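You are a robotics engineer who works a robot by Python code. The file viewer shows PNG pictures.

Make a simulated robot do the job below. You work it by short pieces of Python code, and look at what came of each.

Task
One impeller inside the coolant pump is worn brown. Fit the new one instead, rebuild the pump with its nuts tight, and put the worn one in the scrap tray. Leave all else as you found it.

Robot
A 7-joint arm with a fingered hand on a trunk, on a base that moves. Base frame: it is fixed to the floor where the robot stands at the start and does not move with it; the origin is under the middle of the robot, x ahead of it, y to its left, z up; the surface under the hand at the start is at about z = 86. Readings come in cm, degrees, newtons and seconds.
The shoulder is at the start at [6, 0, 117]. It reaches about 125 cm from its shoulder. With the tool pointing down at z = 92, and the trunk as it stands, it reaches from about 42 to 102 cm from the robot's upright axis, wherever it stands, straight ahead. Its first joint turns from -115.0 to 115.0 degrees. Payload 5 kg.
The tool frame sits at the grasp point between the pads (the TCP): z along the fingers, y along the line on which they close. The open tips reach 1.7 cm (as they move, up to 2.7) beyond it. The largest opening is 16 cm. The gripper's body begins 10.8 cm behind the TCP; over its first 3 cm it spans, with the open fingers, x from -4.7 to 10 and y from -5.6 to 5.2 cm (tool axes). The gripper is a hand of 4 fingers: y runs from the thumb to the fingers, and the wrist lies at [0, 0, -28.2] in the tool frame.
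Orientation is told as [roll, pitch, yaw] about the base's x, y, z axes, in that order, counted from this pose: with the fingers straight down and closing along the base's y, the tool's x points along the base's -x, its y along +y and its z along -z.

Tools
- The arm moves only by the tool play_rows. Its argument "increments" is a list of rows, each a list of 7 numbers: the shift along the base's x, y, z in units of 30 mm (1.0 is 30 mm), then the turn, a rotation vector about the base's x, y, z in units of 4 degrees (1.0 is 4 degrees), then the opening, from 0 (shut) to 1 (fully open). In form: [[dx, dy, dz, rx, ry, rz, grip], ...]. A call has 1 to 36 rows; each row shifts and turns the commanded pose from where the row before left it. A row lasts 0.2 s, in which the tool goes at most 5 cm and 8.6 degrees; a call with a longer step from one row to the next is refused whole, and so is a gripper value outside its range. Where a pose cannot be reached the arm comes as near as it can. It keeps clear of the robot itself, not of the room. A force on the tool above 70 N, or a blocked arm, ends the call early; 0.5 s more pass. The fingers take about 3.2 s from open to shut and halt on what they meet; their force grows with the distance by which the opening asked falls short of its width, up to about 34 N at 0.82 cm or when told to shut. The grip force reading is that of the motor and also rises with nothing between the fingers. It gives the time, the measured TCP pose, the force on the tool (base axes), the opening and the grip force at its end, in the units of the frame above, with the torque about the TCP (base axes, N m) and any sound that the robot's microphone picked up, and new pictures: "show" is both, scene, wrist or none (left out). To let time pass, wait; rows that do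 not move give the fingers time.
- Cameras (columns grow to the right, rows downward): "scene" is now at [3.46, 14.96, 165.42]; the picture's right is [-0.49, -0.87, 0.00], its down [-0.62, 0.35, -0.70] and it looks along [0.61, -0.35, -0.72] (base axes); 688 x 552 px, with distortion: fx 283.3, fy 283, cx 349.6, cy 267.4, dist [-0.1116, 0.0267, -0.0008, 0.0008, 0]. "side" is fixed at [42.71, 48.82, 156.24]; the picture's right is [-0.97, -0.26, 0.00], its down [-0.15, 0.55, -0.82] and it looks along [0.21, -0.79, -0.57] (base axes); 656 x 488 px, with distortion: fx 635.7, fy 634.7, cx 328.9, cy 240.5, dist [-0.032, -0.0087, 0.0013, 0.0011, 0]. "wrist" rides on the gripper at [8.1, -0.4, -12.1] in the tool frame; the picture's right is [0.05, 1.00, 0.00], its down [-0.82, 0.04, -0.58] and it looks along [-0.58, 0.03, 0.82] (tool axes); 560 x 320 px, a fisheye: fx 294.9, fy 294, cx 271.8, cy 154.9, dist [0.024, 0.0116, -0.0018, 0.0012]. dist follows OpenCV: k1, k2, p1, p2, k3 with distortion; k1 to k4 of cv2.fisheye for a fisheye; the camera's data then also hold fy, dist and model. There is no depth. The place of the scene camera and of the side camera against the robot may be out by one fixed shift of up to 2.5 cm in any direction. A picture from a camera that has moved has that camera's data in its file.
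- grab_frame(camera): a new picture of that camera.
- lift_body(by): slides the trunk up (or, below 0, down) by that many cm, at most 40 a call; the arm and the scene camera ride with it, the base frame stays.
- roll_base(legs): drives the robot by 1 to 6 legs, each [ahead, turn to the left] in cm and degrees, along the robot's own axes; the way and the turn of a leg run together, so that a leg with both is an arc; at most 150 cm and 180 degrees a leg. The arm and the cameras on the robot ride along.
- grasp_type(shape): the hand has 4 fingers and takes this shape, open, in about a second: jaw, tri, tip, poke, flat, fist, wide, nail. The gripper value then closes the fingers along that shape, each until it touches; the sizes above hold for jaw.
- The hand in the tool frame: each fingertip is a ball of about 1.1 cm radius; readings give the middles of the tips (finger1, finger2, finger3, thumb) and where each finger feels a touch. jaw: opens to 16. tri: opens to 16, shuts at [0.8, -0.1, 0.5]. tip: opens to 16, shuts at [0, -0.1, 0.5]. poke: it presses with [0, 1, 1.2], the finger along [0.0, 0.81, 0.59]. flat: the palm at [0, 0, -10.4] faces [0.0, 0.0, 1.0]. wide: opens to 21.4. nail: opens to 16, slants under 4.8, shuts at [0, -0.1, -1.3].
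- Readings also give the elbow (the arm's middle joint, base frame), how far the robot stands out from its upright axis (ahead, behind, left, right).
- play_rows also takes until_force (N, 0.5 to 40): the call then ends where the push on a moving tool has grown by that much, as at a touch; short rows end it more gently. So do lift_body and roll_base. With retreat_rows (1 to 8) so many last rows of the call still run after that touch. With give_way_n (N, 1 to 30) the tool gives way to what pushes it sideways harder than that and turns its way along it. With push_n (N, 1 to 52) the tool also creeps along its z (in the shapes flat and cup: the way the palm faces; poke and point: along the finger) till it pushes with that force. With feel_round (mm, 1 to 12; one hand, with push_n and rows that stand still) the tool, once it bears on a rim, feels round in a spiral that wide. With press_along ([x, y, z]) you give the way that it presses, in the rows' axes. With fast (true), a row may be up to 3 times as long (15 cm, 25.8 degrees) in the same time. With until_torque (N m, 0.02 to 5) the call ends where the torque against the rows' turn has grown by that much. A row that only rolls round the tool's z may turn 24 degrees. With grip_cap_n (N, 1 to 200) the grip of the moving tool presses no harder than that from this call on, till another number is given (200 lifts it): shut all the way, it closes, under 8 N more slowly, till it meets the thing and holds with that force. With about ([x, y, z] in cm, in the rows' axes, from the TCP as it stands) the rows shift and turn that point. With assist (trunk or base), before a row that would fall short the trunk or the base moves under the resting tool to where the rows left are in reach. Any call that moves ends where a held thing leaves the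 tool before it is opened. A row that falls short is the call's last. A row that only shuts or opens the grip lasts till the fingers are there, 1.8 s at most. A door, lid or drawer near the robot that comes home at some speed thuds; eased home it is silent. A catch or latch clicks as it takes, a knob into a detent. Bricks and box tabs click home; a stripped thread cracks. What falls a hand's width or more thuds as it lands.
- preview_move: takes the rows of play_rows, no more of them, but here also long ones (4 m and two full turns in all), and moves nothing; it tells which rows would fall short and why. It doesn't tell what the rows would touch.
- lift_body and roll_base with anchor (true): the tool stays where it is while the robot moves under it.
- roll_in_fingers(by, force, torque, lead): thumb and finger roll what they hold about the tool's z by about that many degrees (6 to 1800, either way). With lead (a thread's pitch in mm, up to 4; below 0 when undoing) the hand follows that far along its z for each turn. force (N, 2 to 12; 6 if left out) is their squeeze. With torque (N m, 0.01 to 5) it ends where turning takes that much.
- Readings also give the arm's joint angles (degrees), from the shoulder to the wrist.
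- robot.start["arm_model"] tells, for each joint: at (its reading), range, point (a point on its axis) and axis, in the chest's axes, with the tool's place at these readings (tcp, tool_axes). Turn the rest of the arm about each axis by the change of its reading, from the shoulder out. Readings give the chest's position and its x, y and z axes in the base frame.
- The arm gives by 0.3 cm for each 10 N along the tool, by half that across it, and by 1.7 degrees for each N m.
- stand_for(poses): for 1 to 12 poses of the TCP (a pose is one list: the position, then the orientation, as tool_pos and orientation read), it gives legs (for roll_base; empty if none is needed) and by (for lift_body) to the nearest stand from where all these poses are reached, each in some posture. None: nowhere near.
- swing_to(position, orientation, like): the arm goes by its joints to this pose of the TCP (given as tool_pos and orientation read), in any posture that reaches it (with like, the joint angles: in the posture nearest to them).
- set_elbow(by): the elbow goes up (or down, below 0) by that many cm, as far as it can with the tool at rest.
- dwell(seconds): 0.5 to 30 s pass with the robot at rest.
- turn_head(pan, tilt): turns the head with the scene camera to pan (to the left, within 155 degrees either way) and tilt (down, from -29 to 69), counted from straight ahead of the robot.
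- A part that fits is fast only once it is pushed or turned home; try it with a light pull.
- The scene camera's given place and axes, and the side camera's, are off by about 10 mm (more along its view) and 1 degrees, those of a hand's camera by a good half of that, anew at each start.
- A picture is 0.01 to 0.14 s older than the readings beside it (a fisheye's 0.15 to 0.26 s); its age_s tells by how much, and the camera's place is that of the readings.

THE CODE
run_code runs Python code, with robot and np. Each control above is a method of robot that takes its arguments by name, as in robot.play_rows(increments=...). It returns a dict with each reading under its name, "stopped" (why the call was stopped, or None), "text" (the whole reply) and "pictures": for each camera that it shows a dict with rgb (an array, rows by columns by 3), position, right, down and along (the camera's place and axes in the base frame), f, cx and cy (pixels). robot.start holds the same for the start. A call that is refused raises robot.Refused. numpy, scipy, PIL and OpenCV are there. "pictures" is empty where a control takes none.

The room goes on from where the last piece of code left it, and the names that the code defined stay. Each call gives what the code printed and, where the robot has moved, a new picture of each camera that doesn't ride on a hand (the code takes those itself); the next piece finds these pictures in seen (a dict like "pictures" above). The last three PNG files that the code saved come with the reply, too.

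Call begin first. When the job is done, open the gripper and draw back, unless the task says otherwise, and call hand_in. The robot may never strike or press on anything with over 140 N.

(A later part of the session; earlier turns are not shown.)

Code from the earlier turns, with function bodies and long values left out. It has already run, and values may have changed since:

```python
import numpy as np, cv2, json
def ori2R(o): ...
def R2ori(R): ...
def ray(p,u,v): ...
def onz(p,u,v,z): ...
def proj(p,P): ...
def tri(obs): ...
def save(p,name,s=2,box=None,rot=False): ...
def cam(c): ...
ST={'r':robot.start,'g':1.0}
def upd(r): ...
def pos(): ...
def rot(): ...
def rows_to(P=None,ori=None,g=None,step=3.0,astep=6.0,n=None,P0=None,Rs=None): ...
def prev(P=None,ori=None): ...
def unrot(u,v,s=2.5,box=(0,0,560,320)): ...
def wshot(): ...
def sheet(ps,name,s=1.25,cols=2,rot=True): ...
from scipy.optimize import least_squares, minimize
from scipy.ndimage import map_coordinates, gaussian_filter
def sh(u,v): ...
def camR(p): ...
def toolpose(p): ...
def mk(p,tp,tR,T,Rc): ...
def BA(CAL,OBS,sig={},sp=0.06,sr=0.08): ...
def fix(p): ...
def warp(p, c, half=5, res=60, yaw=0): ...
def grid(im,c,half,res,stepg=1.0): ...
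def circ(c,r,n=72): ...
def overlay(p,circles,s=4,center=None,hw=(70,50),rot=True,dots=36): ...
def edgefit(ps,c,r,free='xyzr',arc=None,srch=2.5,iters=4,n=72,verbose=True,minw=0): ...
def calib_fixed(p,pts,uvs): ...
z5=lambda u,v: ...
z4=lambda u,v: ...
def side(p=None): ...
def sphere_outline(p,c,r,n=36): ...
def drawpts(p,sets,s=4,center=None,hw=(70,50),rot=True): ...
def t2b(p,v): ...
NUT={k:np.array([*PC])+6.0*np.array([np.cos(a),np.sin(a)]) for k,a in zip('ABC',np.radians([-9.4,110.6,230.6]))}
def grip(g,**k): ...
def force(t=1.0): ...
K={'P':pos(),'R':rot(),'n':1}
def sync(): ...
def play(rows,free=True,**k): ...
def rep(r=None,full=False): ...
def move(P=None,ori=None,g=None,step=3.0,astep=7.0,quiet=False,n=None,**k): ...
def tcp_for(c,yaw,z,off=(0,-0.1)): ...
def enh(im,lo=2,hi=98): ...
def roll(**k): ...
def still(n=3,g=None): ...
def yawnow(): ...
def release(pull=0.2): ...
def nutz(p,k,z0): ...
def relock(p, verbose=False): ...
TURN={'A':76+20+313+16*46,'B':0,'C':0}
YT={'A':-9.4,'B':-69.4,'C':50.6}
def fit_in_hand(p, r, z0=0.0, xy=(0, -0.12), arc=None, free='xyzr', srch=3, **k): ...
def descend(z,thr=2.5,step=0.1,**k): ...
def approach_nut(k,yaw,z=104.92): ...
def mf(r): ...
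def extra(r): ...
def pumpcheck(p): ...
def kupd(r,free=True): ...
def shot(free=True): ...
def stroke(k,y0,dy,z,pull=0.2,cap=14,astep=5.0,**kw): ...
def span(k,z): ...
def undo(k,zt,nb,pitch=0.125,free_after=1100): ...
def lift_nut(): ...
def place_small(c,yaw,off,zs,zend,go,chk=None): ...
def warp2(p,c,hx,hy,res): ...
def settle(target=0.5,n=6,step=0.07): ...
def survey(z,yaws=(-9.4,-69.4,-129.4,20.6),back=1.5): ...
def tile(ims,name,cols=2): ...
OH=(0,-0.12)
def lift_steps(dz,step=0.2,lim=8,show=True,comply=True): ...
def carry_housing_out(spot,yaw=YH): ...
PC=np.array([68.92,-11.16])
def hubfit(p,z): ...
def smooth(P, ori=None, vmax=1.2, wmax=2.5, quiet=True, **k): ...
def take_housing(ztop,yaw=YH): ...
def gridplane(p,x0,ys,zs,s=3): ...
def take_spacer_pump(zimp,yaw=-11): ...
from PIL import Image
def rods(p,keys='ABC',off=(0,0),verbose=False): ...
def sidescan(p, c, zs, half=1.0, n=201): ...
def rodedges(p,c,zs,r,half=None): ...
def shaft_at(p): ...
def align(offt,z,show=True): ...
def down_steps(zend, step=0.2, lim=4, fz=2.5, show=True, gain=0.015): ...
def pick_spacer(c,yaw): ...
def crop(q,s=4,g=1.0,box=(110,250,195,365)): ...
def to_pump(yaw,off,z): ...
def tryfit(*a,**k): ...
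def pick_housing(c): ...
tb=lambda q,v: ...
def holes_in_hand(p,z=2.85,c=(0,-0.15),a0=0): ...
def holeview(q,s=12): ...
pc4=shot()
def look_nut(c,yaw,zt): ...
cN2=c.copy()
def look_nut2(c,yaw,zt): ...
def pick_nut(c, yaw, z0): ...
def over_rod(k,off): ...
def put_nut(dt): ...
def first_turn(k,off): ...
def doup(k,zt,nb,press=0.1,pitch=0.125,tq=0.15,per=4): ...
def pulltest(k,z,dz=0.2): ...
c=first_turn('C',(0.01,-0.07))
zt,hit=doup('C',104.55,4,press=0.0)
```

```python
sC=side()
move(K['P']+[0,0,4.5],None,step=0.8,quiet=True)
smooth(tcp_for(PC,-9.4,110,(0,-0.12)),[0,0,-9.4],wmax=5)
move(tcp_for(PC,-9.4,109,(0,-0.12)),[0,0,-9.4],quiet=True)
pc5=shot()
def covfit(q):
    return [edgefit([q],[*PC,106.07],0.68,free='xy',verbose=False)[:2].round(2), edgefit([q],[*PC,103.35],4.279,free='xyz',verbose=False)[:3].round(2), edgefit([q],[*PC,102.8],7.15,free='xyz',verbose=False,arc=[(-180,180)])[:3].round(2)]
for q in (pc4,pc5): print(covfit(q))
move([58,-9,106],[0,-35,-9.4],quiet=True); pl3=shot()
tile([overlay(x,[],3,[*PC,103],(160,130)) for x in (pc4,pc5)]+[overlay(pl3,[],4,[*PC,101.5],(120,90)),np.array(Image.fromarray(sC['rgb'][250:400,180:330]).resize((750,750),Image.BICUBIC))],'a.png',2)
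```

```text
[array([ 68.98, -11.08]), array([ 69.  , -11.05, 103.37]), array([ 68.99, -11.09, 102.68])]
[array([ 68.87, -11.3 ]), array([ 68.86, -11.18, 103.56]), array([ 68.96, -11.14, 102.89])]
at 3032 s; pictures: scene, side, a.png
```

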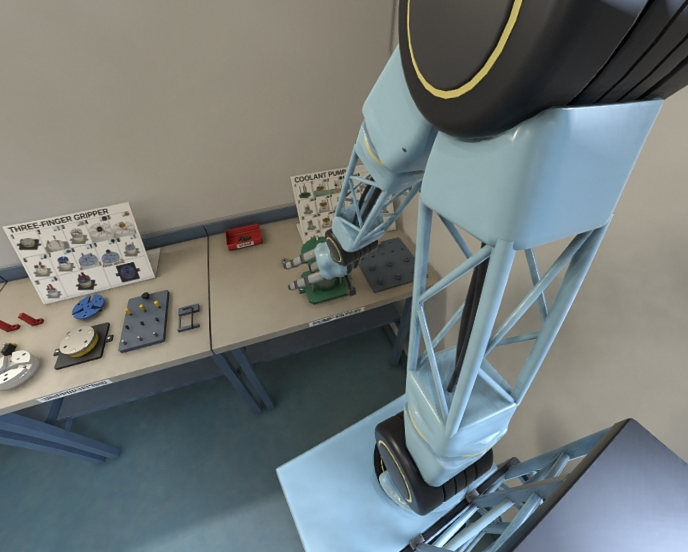

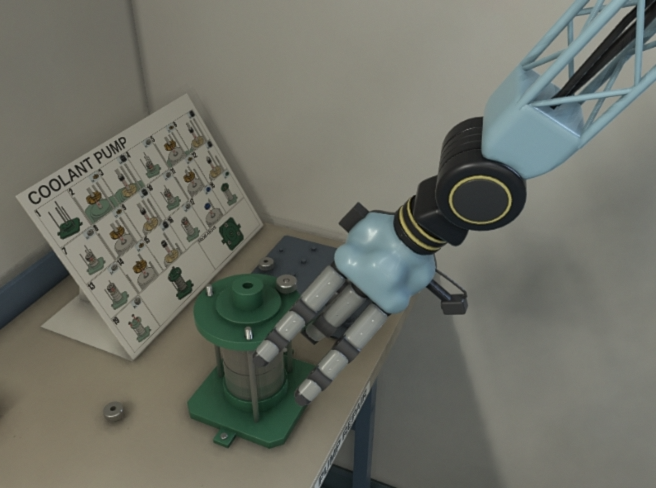

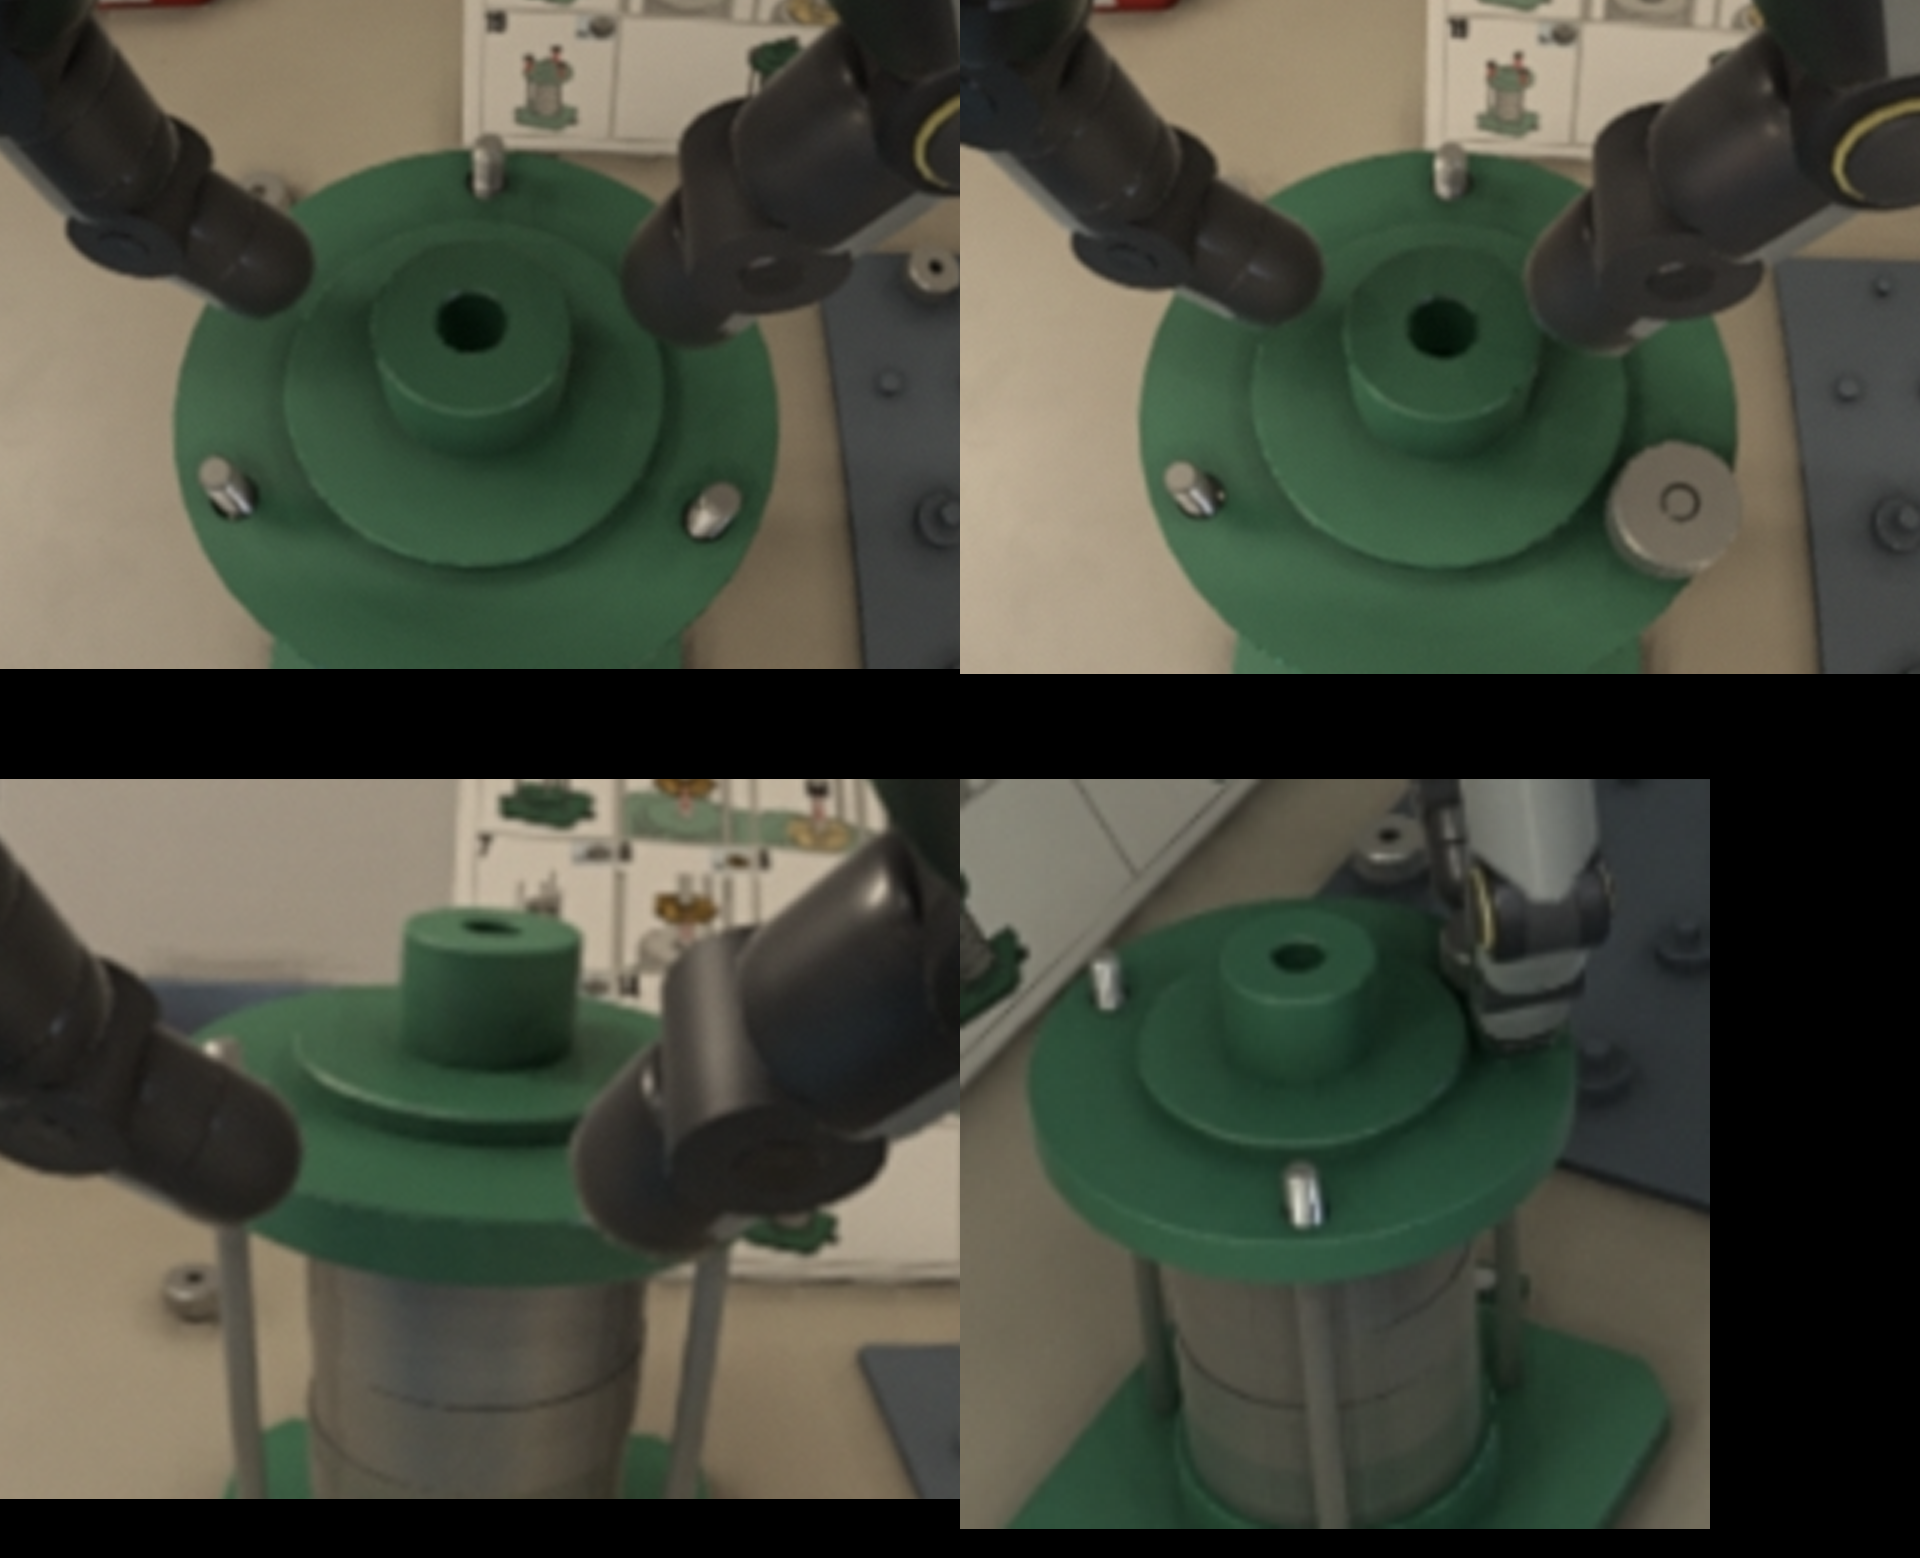

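```python
def gray(p): return cv2.cvtColor(p['rgb'],cv2.COLOR_RGB2GRAY).astype(np.float32)
def track(p,ref,box):
    a=ref['rgb'].astype(np.float32); b=p['rgb'].astype(np.float32)
    f=lambda x: cv2.GaussianBlur(x,(0,0),0.7)
    a,b=f(a),f(b); y0,y1,x0,x1=box; Y,X=np.mgrid[y0:y1,x0:x1].astype(np.float32); T=a[y0:y1,x0:x1]
    def res(d):
        W=np.stack([map_coordinates(b[...,k],[Y+d[1],X+d[0]],order=1) for k in range(3)],-1)
        g=W.mean((0,1))/T.mean((0,1)); return (W/g-T).ravel()
    return least_squares(res,[0.01,0.01],diff_step=None,x_scale=1,loss='soft_l1',f_scale=4,jac=lambda d: np.stack([(res(d+e)-res(d-e))/0.2 for e in (np.array([0.1,0]),np.array([0,0.1]))],1)).x
BOX={'boss':(274,300,232,262),'left':(305,345,190,212),'base':(395,425,186,215)}
def covmove(ref):
    s=side(); return {k:track(s,ref,b).round(2).tolist() for k,b in BOX.items()},s
move([60,-9,112],[0,-10,-9.4],quiet=True)
smooth(tcp_for(NUT['C'],YT['C']-20,111.5,OH),[0,0,YT['C']-20],wmax=5)
pC=approach_nut('C',YT['C']-20,105.0)
print(covmove(sC)[0])
hist=[]
for i in range(14):
    a,b=span('C',104.98)
    r=stroke('C',a,b-a,104.98,pull=0.0); TURN['C']-=b-a
    if extra(r): rep(r); break
    m=r['moment'][2]; release(0.0)
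    d,s=covmove(sC); hist.append(d['boss'][1]+d['left'][1]); print(TURN['C'],r['finger_gap'],np.round(mf(r),1),m,d)
    if i>4 and abs(hist[-1]-hist[-3])<0.15: break
```

```text
circle [ 65.125 -15.683 104.45    0.448] med 0.1 n 72
K [ 65.21 -15.88 106.87] meas [ 65.18 -15.85 106.86]
t 3047.2 pos [65.22, -15.94, 105.07] ori [0.2, 0.0, -149.5] F [-0.6, -0.7, 1.0] M [-0.01, 0.02, 0.02] gap 3.56 gf 0.0  
{'boss': [0.03, -0.01], 'left': [0.0, -0.02], 'base': [0.0, 0.02]}
1615.0 2.27 [-1.9  0.5  0.4] -0.04 {'boss': [0.05, 0.17], 'left': [0.15, 0.18], 'base': [0.01, 0.02]}
1590.0 2.28 [-1.6  0.2  0.3] -0.05 {'boss': [-0.07, 0.45], 'left': [0.26, 0.63], 'base': [0.02, 0.02]}
1565.0 2.37 [-0.4  0.4 -0. ] -0.04 {'boss': [-0.12, 0.77], 'left': [0.52, 1.19], 'base': [0.03, 0.03]}
1540.0 2.4 [-0.8  0.2  0.1] -0.07 {'boss': [-0.14, 1.11], 'left': [0.67, 1.62], 'base': [0.02, 0.03]}
1515.0 2.43 [ 0.5  0.1 -0.1] 0.0 {'boss': [-0.19, 1.34], 'left': [0.72, 2.02], 'base': [0.02, 0.03]}
1490.0 2.13 [-1.2  0.   0. ] -0.03 {'boss': [-0.27, 1.48], 'left': [0.74, 2.26], 'base': [-0.0, 0.03]}
1465.0 2.23 [-2.6  2.6  0.4] -0.02 {'boss': [-0.73, 1.58], 'left': [0.51, 2.44], 'base': [0.01, 0.03]}
1440.0 2.29 [-0.4  1.2  0.2] -0.04 {'boss': [-0.65, 1.54], 'left': [0.59, 2.38], 'base': [0.0, 0.02]}
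1415.0 2.41 [-0.8  0.8  0.2] -0.04 {'boss': [-0.65, 1.56], 'left': [0.62, 2.44], 'base': [0.01, 0.02]}
at 3114 s; pictures: scene, side
```

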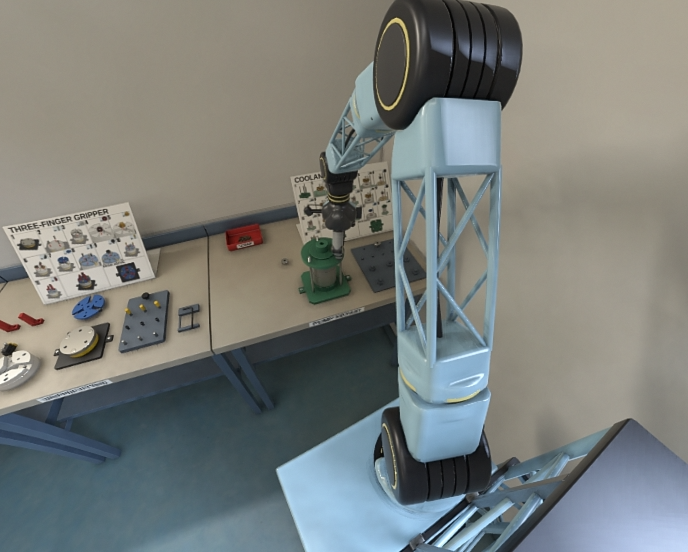

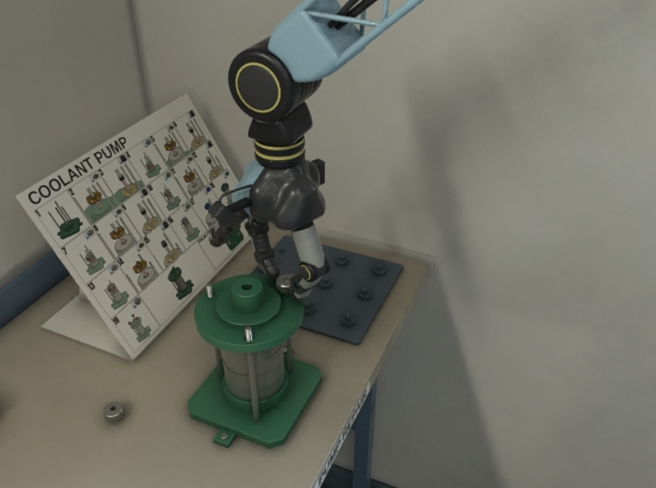

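```python
move(K['P']+[0,0,4.5],None,step=0.8,quiet=True)
smooth(tcp_for(PC,-9.4,110,(0,-0.12)),[0,0,-9.4],wmax=5)
move(tcp_for(PC,-9.4,109,(0,-0.12)),[0,0,-9.4],quiet=True)
pc6=shot()
for q in (pc4,pc6): print(covfit(q))
move([K['P'][0],K['P'][1],111],None,quiet=True); grip(3.7/16)
smooth(tcp_for(cN2,-9.4,111,OH),[0,0,-9.4],vmax=2.0,wmax=4)
c,pb=look_nut2(cN2,-9.4,88.2); print(c)
sFlat=side()
assert np.linalg.norm(c-cN2)<0.4
ps=pick_nut(c,-9.4,86.55)
for q in ps: print(tryfit(q,1.375,0.3,(0,-0.1),free='xy',arc=[(130,230)]),tryfit(q,0.38,0.3,(0,-0.1),free='xy'),tryfit(q,1.375,1.5,(0,-0.1),free='xy',arc=[(-60,60)]))
tile([overlay(x,[],3,[*PC,103],(160,130)) for x in (pc4,pc6)]+[crop(q,3.7,0.7) for q in ps[1:]],'a.png',2)
```

```text
[array([ 68.98, -11.08]), array([ 69.  , -11.05, 103.37]), array([ 68.99, -11.09, 102.68])]
[array([ 68.88, -11.19]), array([ 68.92, -11.17, 103.35]), array([ 68.9 , -11.21, 102.66])]
circle [ 77.424 -39.91   88.2     1.375] med 0.15 n 72
circle [ 77.479 -39.933  88.2     0.38 ] med 0.28 n 72
circle [ 77.347 -39.954  88.2     1.375] med 0.13 n 69
circle [ 77.384 -39.965  88.2     0.38 ] med 0.45 n 72
[ 77.43163803 -39.94918611]
t 3143.7 pos [77.54, -39.87, 88.59] ori [0.0, -0.3, -9.6] F [0.2, 0.1, 1.2] M [0.03, 0.0, -0.02] gap 3.75 gf 0.0 ('touch', [None, [0.4, 2.81, 1.94], None, None]) stopped in row 10: the force on the tool changed by as much as was asked; the commanded pose now lies on the row's line, as far along as the tool got
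  at [77.54, -39.87, 88.59] F [-0.12  0.1   0.6 ] touch [None, [0.39, 2.83, 1.86], None, None]
t 3148.6 pos [77.54, -39.88, 88.55] ori [-0.1, -0.3, -9.6] F [0.19, -0.01, 0.42] M [-0.04, -0.02, -0.01] gap 2.45 gf 12.1 ('touch', [None, [-0.05, 1.29, 0.55], None, [0.2, -1.45, 0.4]]) 
[[2.97, 9.37, 0.39], [0.04, 2.05, 0.64], [-3.02, 10.03, 0.22], [0.08, -2.44, 0.36]]
   [77.48, -39.81, 88.74] [-0.08  0.32 -0.39] 2.42 [[-0.01, 1.24, 0.6], [0.03, -1.34, 0.43]] 
   [77.37, -39.86, 89.19] [-0.03 -0.21 -0.49] 2.42 [[-0.03, 1.32, 0.58], [0.03, -1.42, 0.39]] 
   [77.37, -39.93, 89.42] [-0.08  0.24 -0.86] 2.42 [[0.04, 1.33, 0.62], [-0.08, -1.36, 0.39]] 
t 3155.8 pos [77.42, -39.85, 93.51] ori [0.0, 0.0, -9.3] F [-0.27, 0.26, -0.42] M [-0.01, 0.0, -0.03] gap 2.42 gf 12.4 ('touch', [None, [0.01, 1.34, 0.58], None, [0.03, -1.39, 0.41]]) 
[ 0.13 -0.05  0.3   1.38] [ 0.05 -0.04  0.3   0.38] [-0.01 -0.06  1.5   1.38]
[ 0.07 -0.12  0.3   1.38] [ 0.02 -0.08  0.3   0.38] [-0.04 -0.11  1.5   1.38]
[ 0.12 -0.13  0.3   1.38] [ 0.03 -0.09  0.3   0.38] [-0.03 -0.12  1.5   1.38]
at 3156 s; pictures: scene, side, a.png
```

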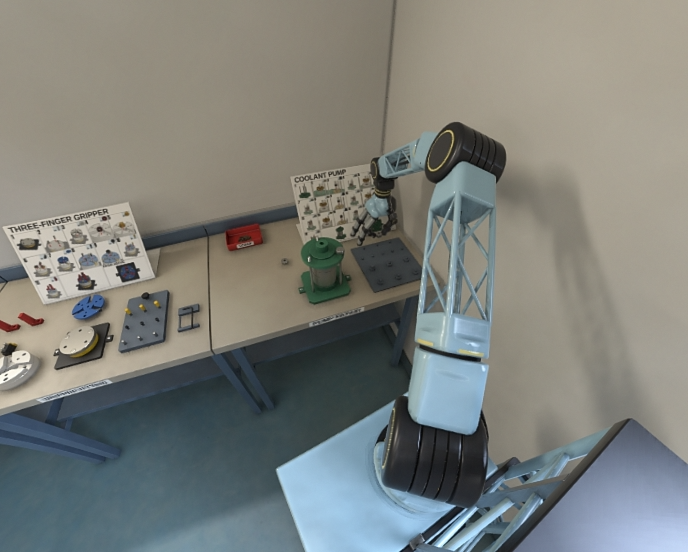

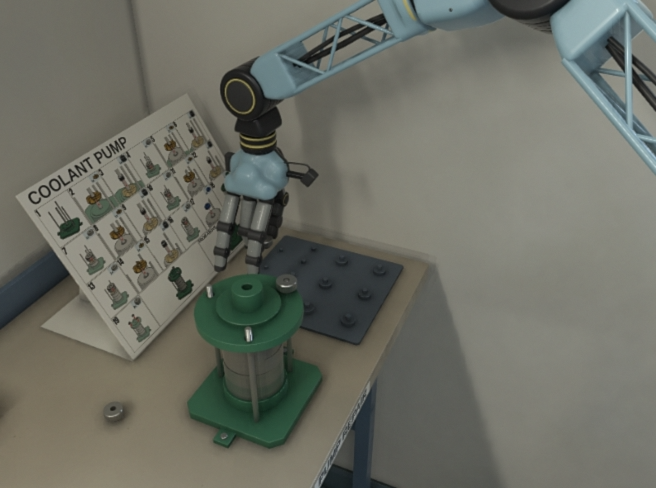

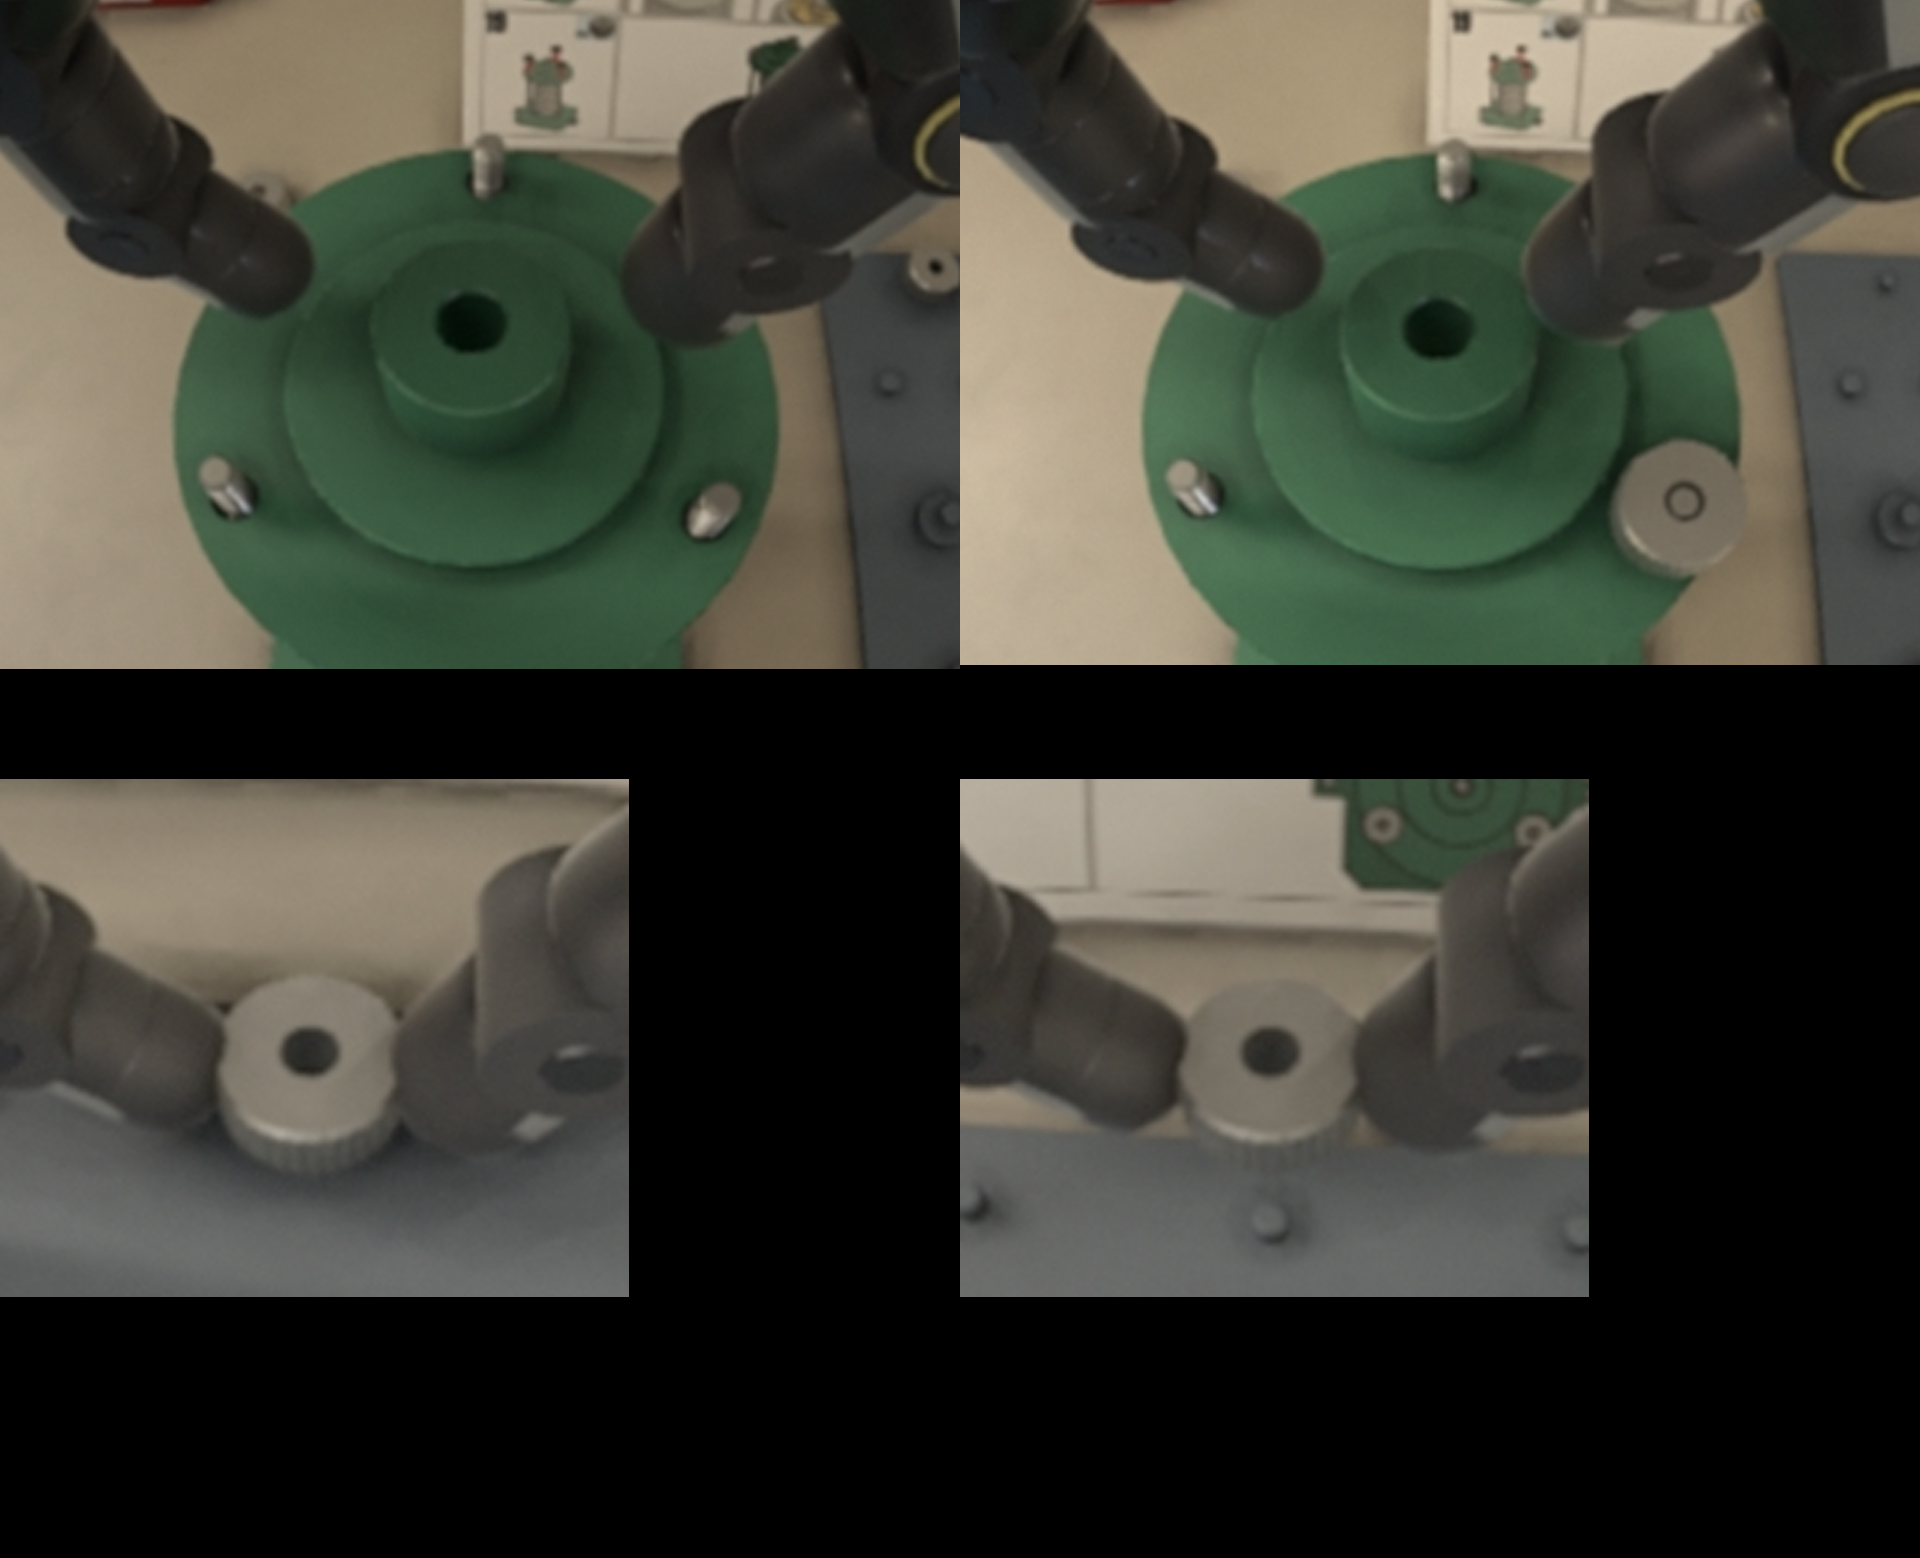

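```python
move([K['P'][0]-1.5,K['P'][1],100],None,step=1.5,quiet=True)
q,rod_t,fn=over_rod('A',(0.03,-0.09)); rep()
```

```text
rod [ 74.81 -12.12 104.47   0.35] in tool [ 0.21 -0.2   5.73] nut [array([ 0.1 , -0.14,  0.3 ,  1.38]), array([ 0.04, -0.1 ,  0.3 ,  0.38]), array([-0.04, -0.12,  1.5 ,  1.38])] K [ 74.97 -11.96 110.23] meas [ 75.02 -11.91 110.2 ]
rod [ 74.79 -12.1  104.47   0.35] in tool [ 0.15 -0.05  5.17] nut [array([ 0.1 , -0.14,  0.3 ,  1.38]), array([ 0.04, -0.09,  0.3 ,  0.38]), array([-0.05, -0.13,  1.5 ,  1.38])] K [ 74.89 -12.   109.62] meas [ 74.92 -12.03 109.64]
t 3168.3 pos [74.92, -12.02, 109.58] ori [-0.1, -0.1, 5.6] F [0.31, 0.06, -0.45] M [0.0, 0.0, 0.02] gap 2.37 gf 12.3 ('touch', [None, [-0.03, 1.31, 0.52], None, [0.03, -1.46, 0.42]])
at 3168 s; pictures: scene, side, a.png
```

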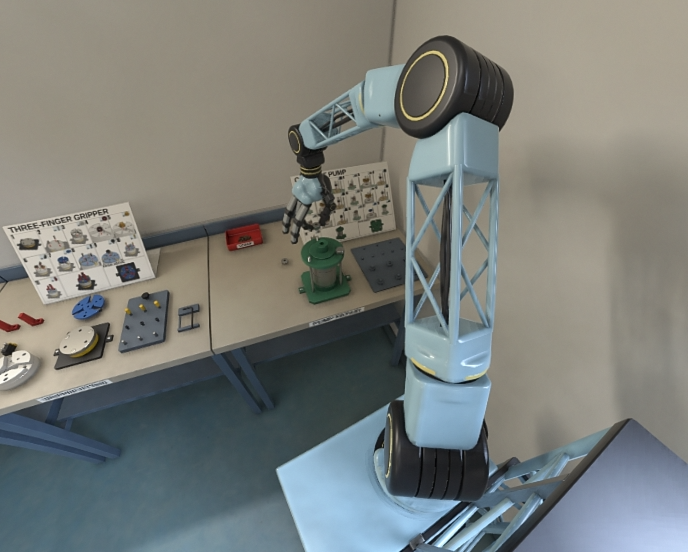

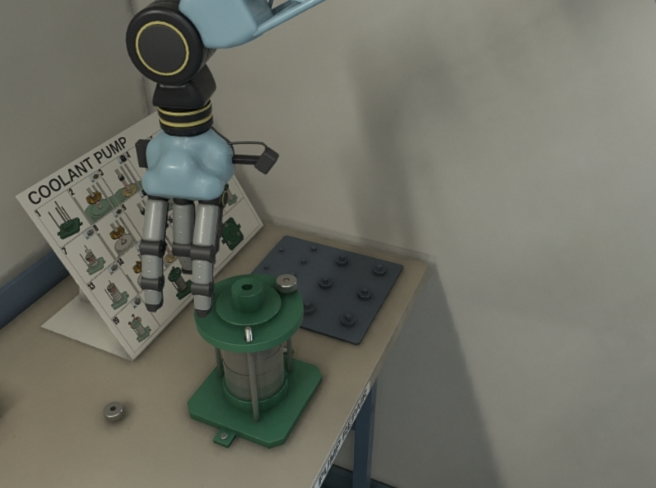

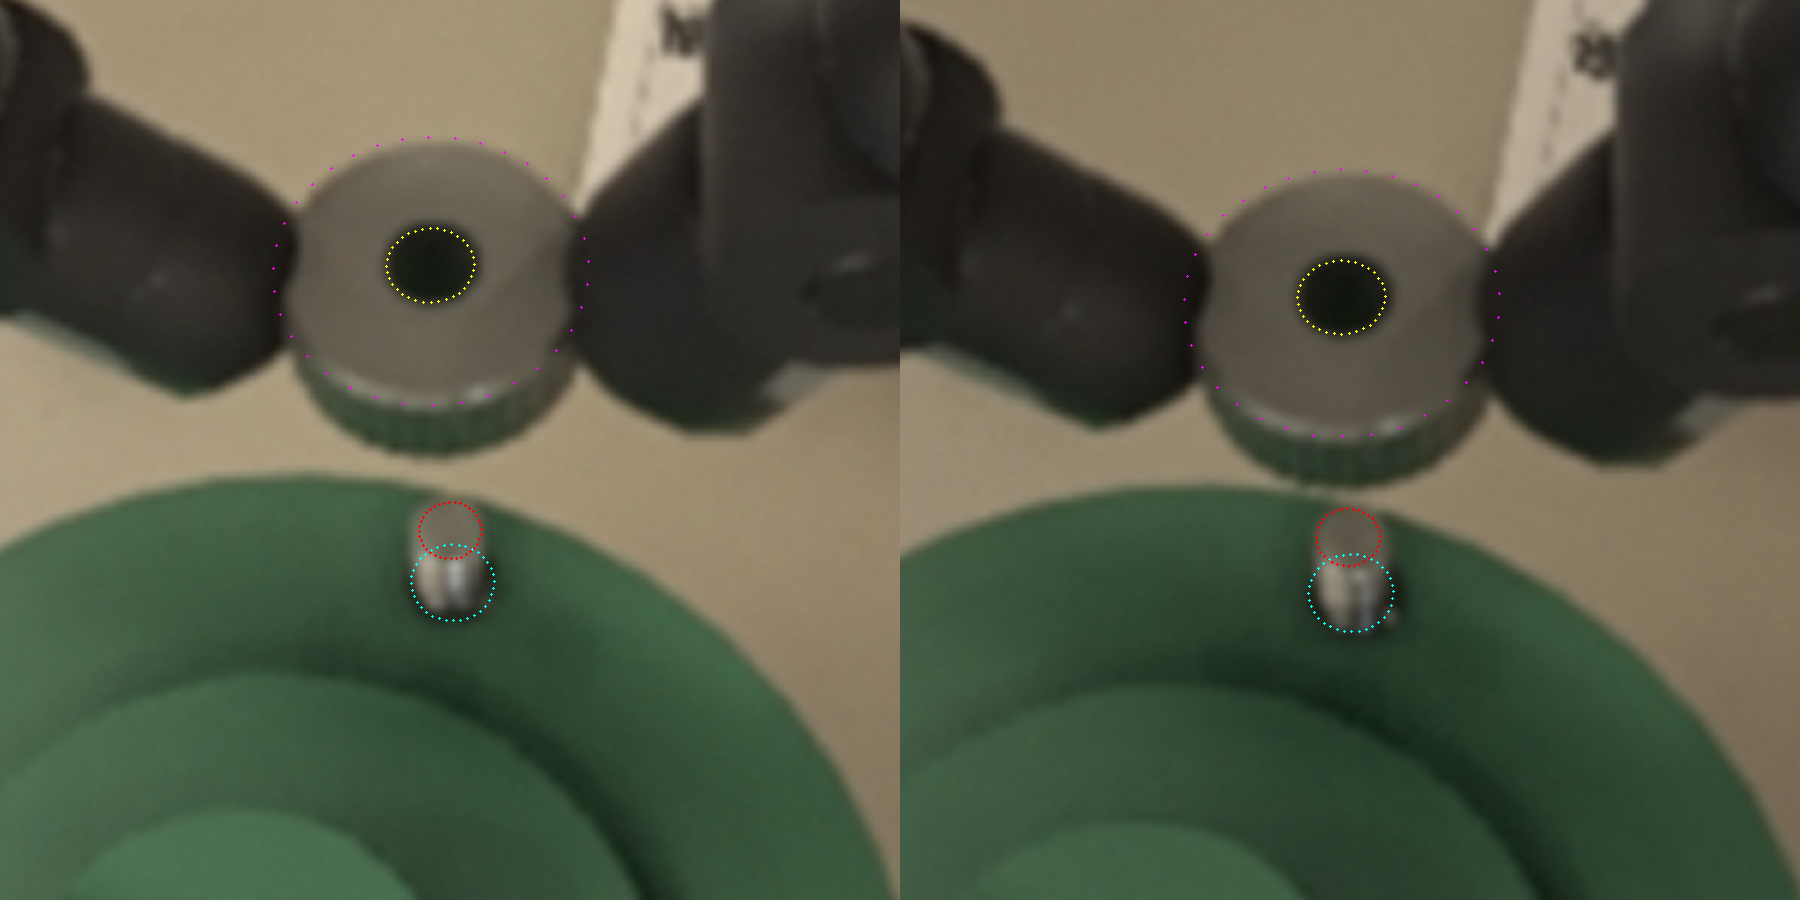

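```python
NUT['A']=np.array([74.82,-12.11])
qa,qb=put_nut((0.11,0.04))
tile([crop(x,5,1) for x in (qa,qb)],'b.png',2)
if K['P'][2]<105.45:
    c=first_turn('A',(0.03,-0.1)); print(c)
    TURN['A']=35
    zt,hit=doup('A',104.94,2)
    if not hit: pulltest('A',105.15)
```

```text
[ 74.86 -11.93 107.47] [ 74.78 -11.97 107.4 ]
   [74.94, -12.02, 106.73] [ 0.08  0.03 -0.57] 2.37 [[-0.04, 1.31, 0.6], [0.05, -1.38, 0.41]] 
   [74.76, -11.95, 106.64] [-0.11  0.15 -0.58] 2.37 [[-0.03, 1.31, 0.6], [-0.02, -1.39, 0.42]] 
   [74.83, -12.04, 106.61] [-0.25  0.14 -0.42] 2.37 [[-0.1, 1.26, 0.63], [0.04, -1.32, 0.4]] 
   [74.81, -12.03, 106.27] [-0.07  0.18 -0.85] 2.37 [[-0.02, 1.35, 0.61], [0.07, -1.41, 0.39]] 
   [74.83, -11.95, 106.12] [ 0.19  0.05 -0.65] 2.37 [[0.0, 1.27, 0.58], [-0.01, -1.36, 0.43]] 
   [74.78, -11.98, 106.01] [ 0.2  -0.08 -0.44] 2.37 [[-0.03, 1.31, 0.58], [-0.01, -1.36, 0.33]] 
   [74.91, -11.99, 105.84] [ 0.24 -0.16 -0.39] 2.37 [[0.02, 1.31, 0.65], [0.0, -1.5, 0.39]] 
   [74.88, -11.97, 105.81] [-0.24  0.12 -0.74] 2.37 [[-0.02, 1.26, 0.66], [-0.03, -1.4, 0.36]] 
   [75.06, -11.95, 105.57] [-0.12 -0.13 -0.73] 2.37 [[-0.01, 1.33, 0.62], [0.05, -1.45, 0.47]] 
   [74.94, -12.02, 105.49] [ 0.12  0.08 -0.48] 2.37 [[-0.05, 1.31, 0.53], [0.03, -1.46, 0.37]] 
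   [74.84, -11.88, 105.17] [ 0.62 -0.16 -1.06] 2.37 [[0.02, 1.25, 0.51], [0.05, -1.47, 0.36]] 
   [74.87, -11.97, 105.24] [-0.07 -0.82  1.59] 2.45 [[-0.03, 1.26, 0.58], [-0.03, -1.43, 0.29]] 
t 3186.8 pos [74.87, -11.97, 105.23] ori [-0.1, -0.1, 5.6] F [-0.28, -0.51, 1.95] M [0.02, -0.04, 0.02] gap 2.46 gf 11.8 ('touch', [None, [-0.1, 1.3, 0.56], None, [0.01, -1.36, 0.32]]) 
t 3190.2 pos [74.87, -11.98, 105.23] ori [0.1, -0.1, -29.2] F [2.15, -1.93, 1.14] M [0.0, 0.0, 0.02] gap 2.45 gf 12.3 ('touch', [None, [0.04, 1.34, 0.57], None, [0.0, -1.44, 0.31]]) 
[ 74.77036486 -12.07334898]
(2.41 z0.05 [-0.2  0.2  0.5] 0.02)  (2.34 z-0.08 [ 0.4 -0.5  0.6] 0.02)  (2.29 z-0.08 [-1.9 -2.2  0.3] 0.00)  (2.41 z0.01 [-0.2 -0.6  1. ] 0.01)  turn 195.0 zt 104.88 [104.79 104.85]
(2.37 z-0.05 [ 0.4 -3.4  0.2] 0.02)  (2.32 z0.02 [-0.3 -0.5  1. ] 0.03)  (2.19 z-0.04 [-0.4  0.   0.4] 0.00)  (2.23 z-0.07 [-0.6  0.   0.3] 0.07)  turn 355.0 zt 104.80 [104.86 105.02]
pull [-0.4, 0.1, -0.07] [-1.28, 0.23, -2.82] 2.41
at 3265 s; pictures: scene, side, b.png, a.png
```

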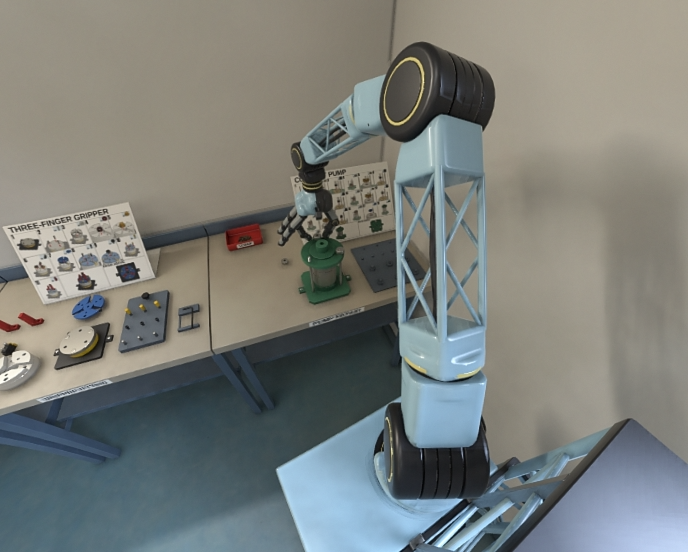

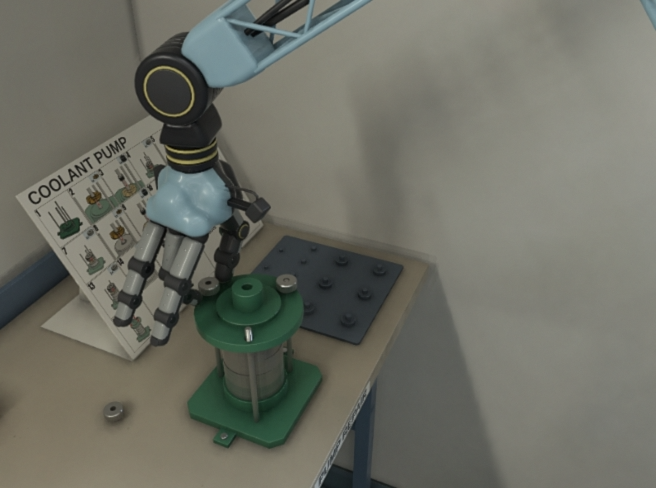

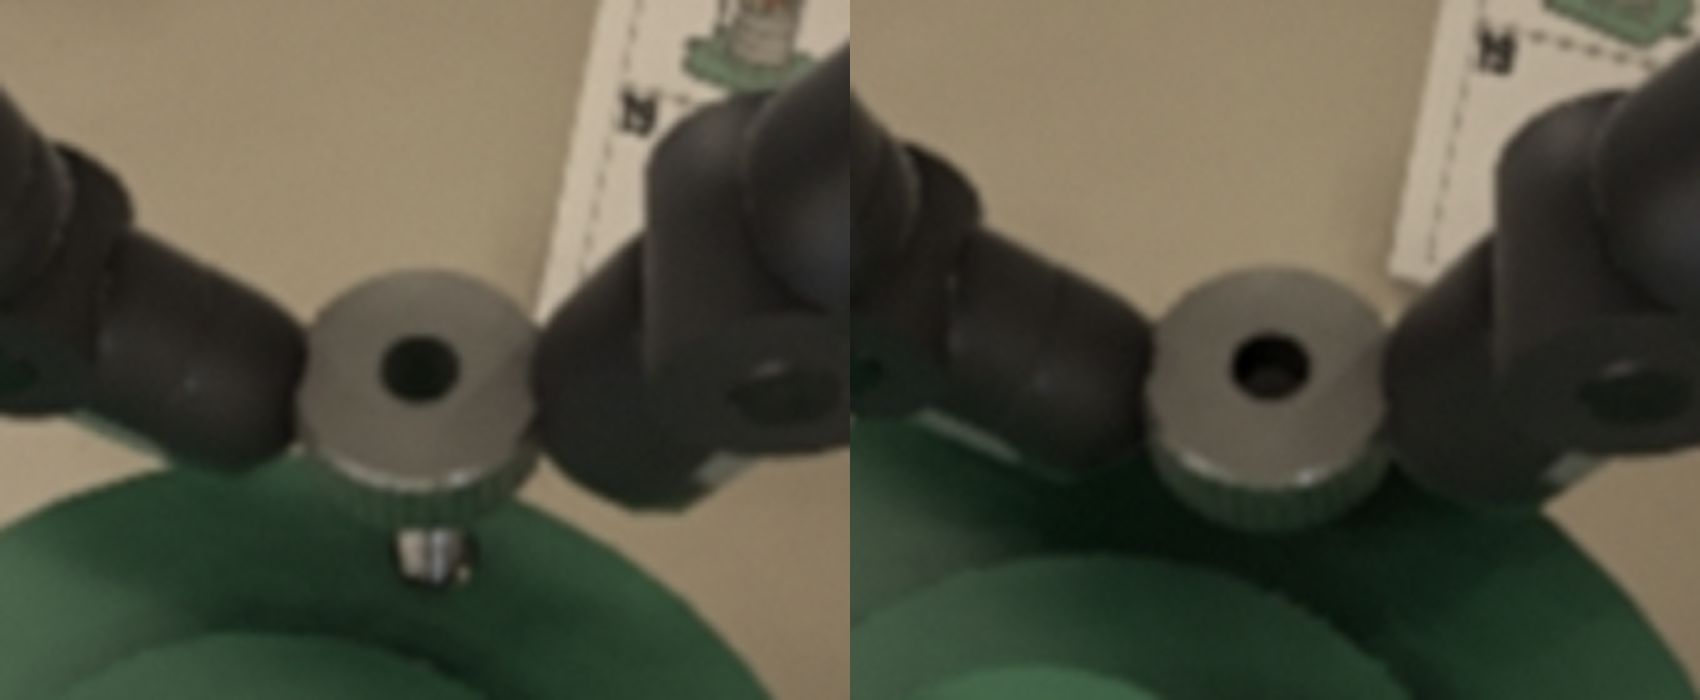

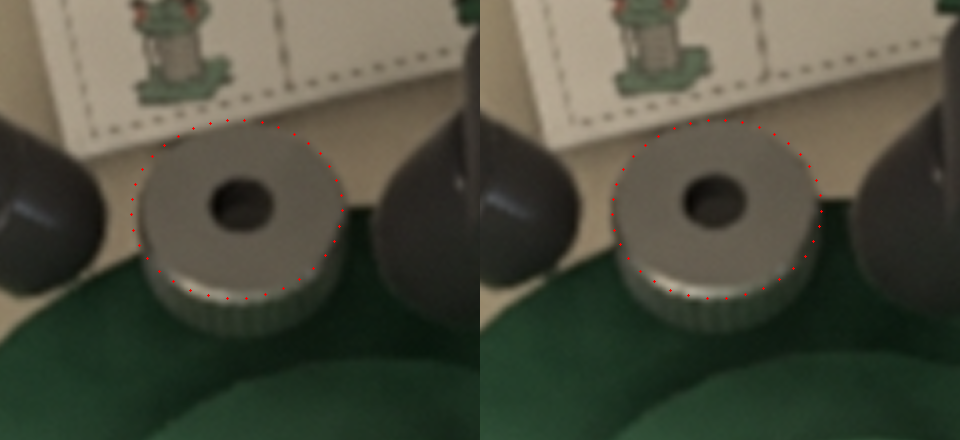

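```python
zt,hit=doup('A',104.82,6,press=0.02); print(zt,hit)
BOX={'boss':(280,300,236,262),'front':(335,356,222,280),'right':(305,335,290,306),'base':(395,425,186,215)}
print(covmove(sFlat)[0])
```

```text
(2.40 z-0.08 [-1.2  0.6 -0. ] 0.06)  (2.34 z-0.04 [-1.2  0.4  0. ] 0.00)  (2.30 z-0.05 [-1.3 -0.1  0. ] -0.01)  (2.31 z0.07 [-1.  -0.2  0.8] 0.02)  turn 515.0 zt 104.76 [104.67 104.83]
(2.27 z0.03 [-3.6  1.1 -0.3] 0.07)  (2.32 z-0.02 [-0.7 -0.4  0. ] 0.04)  (2.35 z0.02 [-1.  -0.5  0.3] 0.05)  (2.43 z-0.06 [-1.1 -0.3 -0.2] 0.05)  turn 675.0 zt 104.68 [104.78 105.04]
(2.25 z-0.03 [-1.2  0.3 -0.1] 0.02)  (2.25 z-0.10 [-0.9 -0.2  0.5] 0.04)  (2.40 z0.05 [ 0.9 -1.3  0.7] 0.03)  (2.47 z-0.20 [ 1.2 -1.4 -0.2] 0.00)  turn 835.0 zt 104.65 [104.54 104.63]
(2.19 z-0.04 [-0.8  0.2  0. ] 0.02)  (2.32 z-0.04 [-0.4 -0.   0.1] 0.00)  (2.26 z-0.08 [-0.3 -0.  -0.2] -0.01)  (2.33 z-0.09 [-1.2 -0.1 -0.1] 0.03)  turn 965.0 zt 104.58 [104.64 104.9 ]
(2.39 z-0.02 [-1.8 -1.5  0. ] -0.02)  (2.49 z0.05 [ 2.1  0.2 -0. ] -0.01)  (2.46 z0.01 [ 2.4  0.1 -0.2] 0.05)  (2.41 z0.09 [-0.1  0.   0. ] 0.00)  turn 1065.0 zt 104.56 [104.48 104.65]
(2.40 z-0.09 [ 1.1 -1.  -0. ] 0.03)  (2.46 z-0.12 [-3.4  1.5 -0.2] 0.03)  (2.34 z-0.06 [-1.1  0.5  0. ] -0.02)  (2.41 z-0.02 [ 0.4 -1.2 -0. ] 0.03)  turn 1165.0 zt 104.50 [104.59 104.64]
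104.52786939999999 False
{'boss': [0.08, 0.1], 'front': [0.02, 0.06], 'right': [-0.07, -0.03], 'base': [0.02, 0.04]}
at 3454 s; pictures: scene, side, a.png
```

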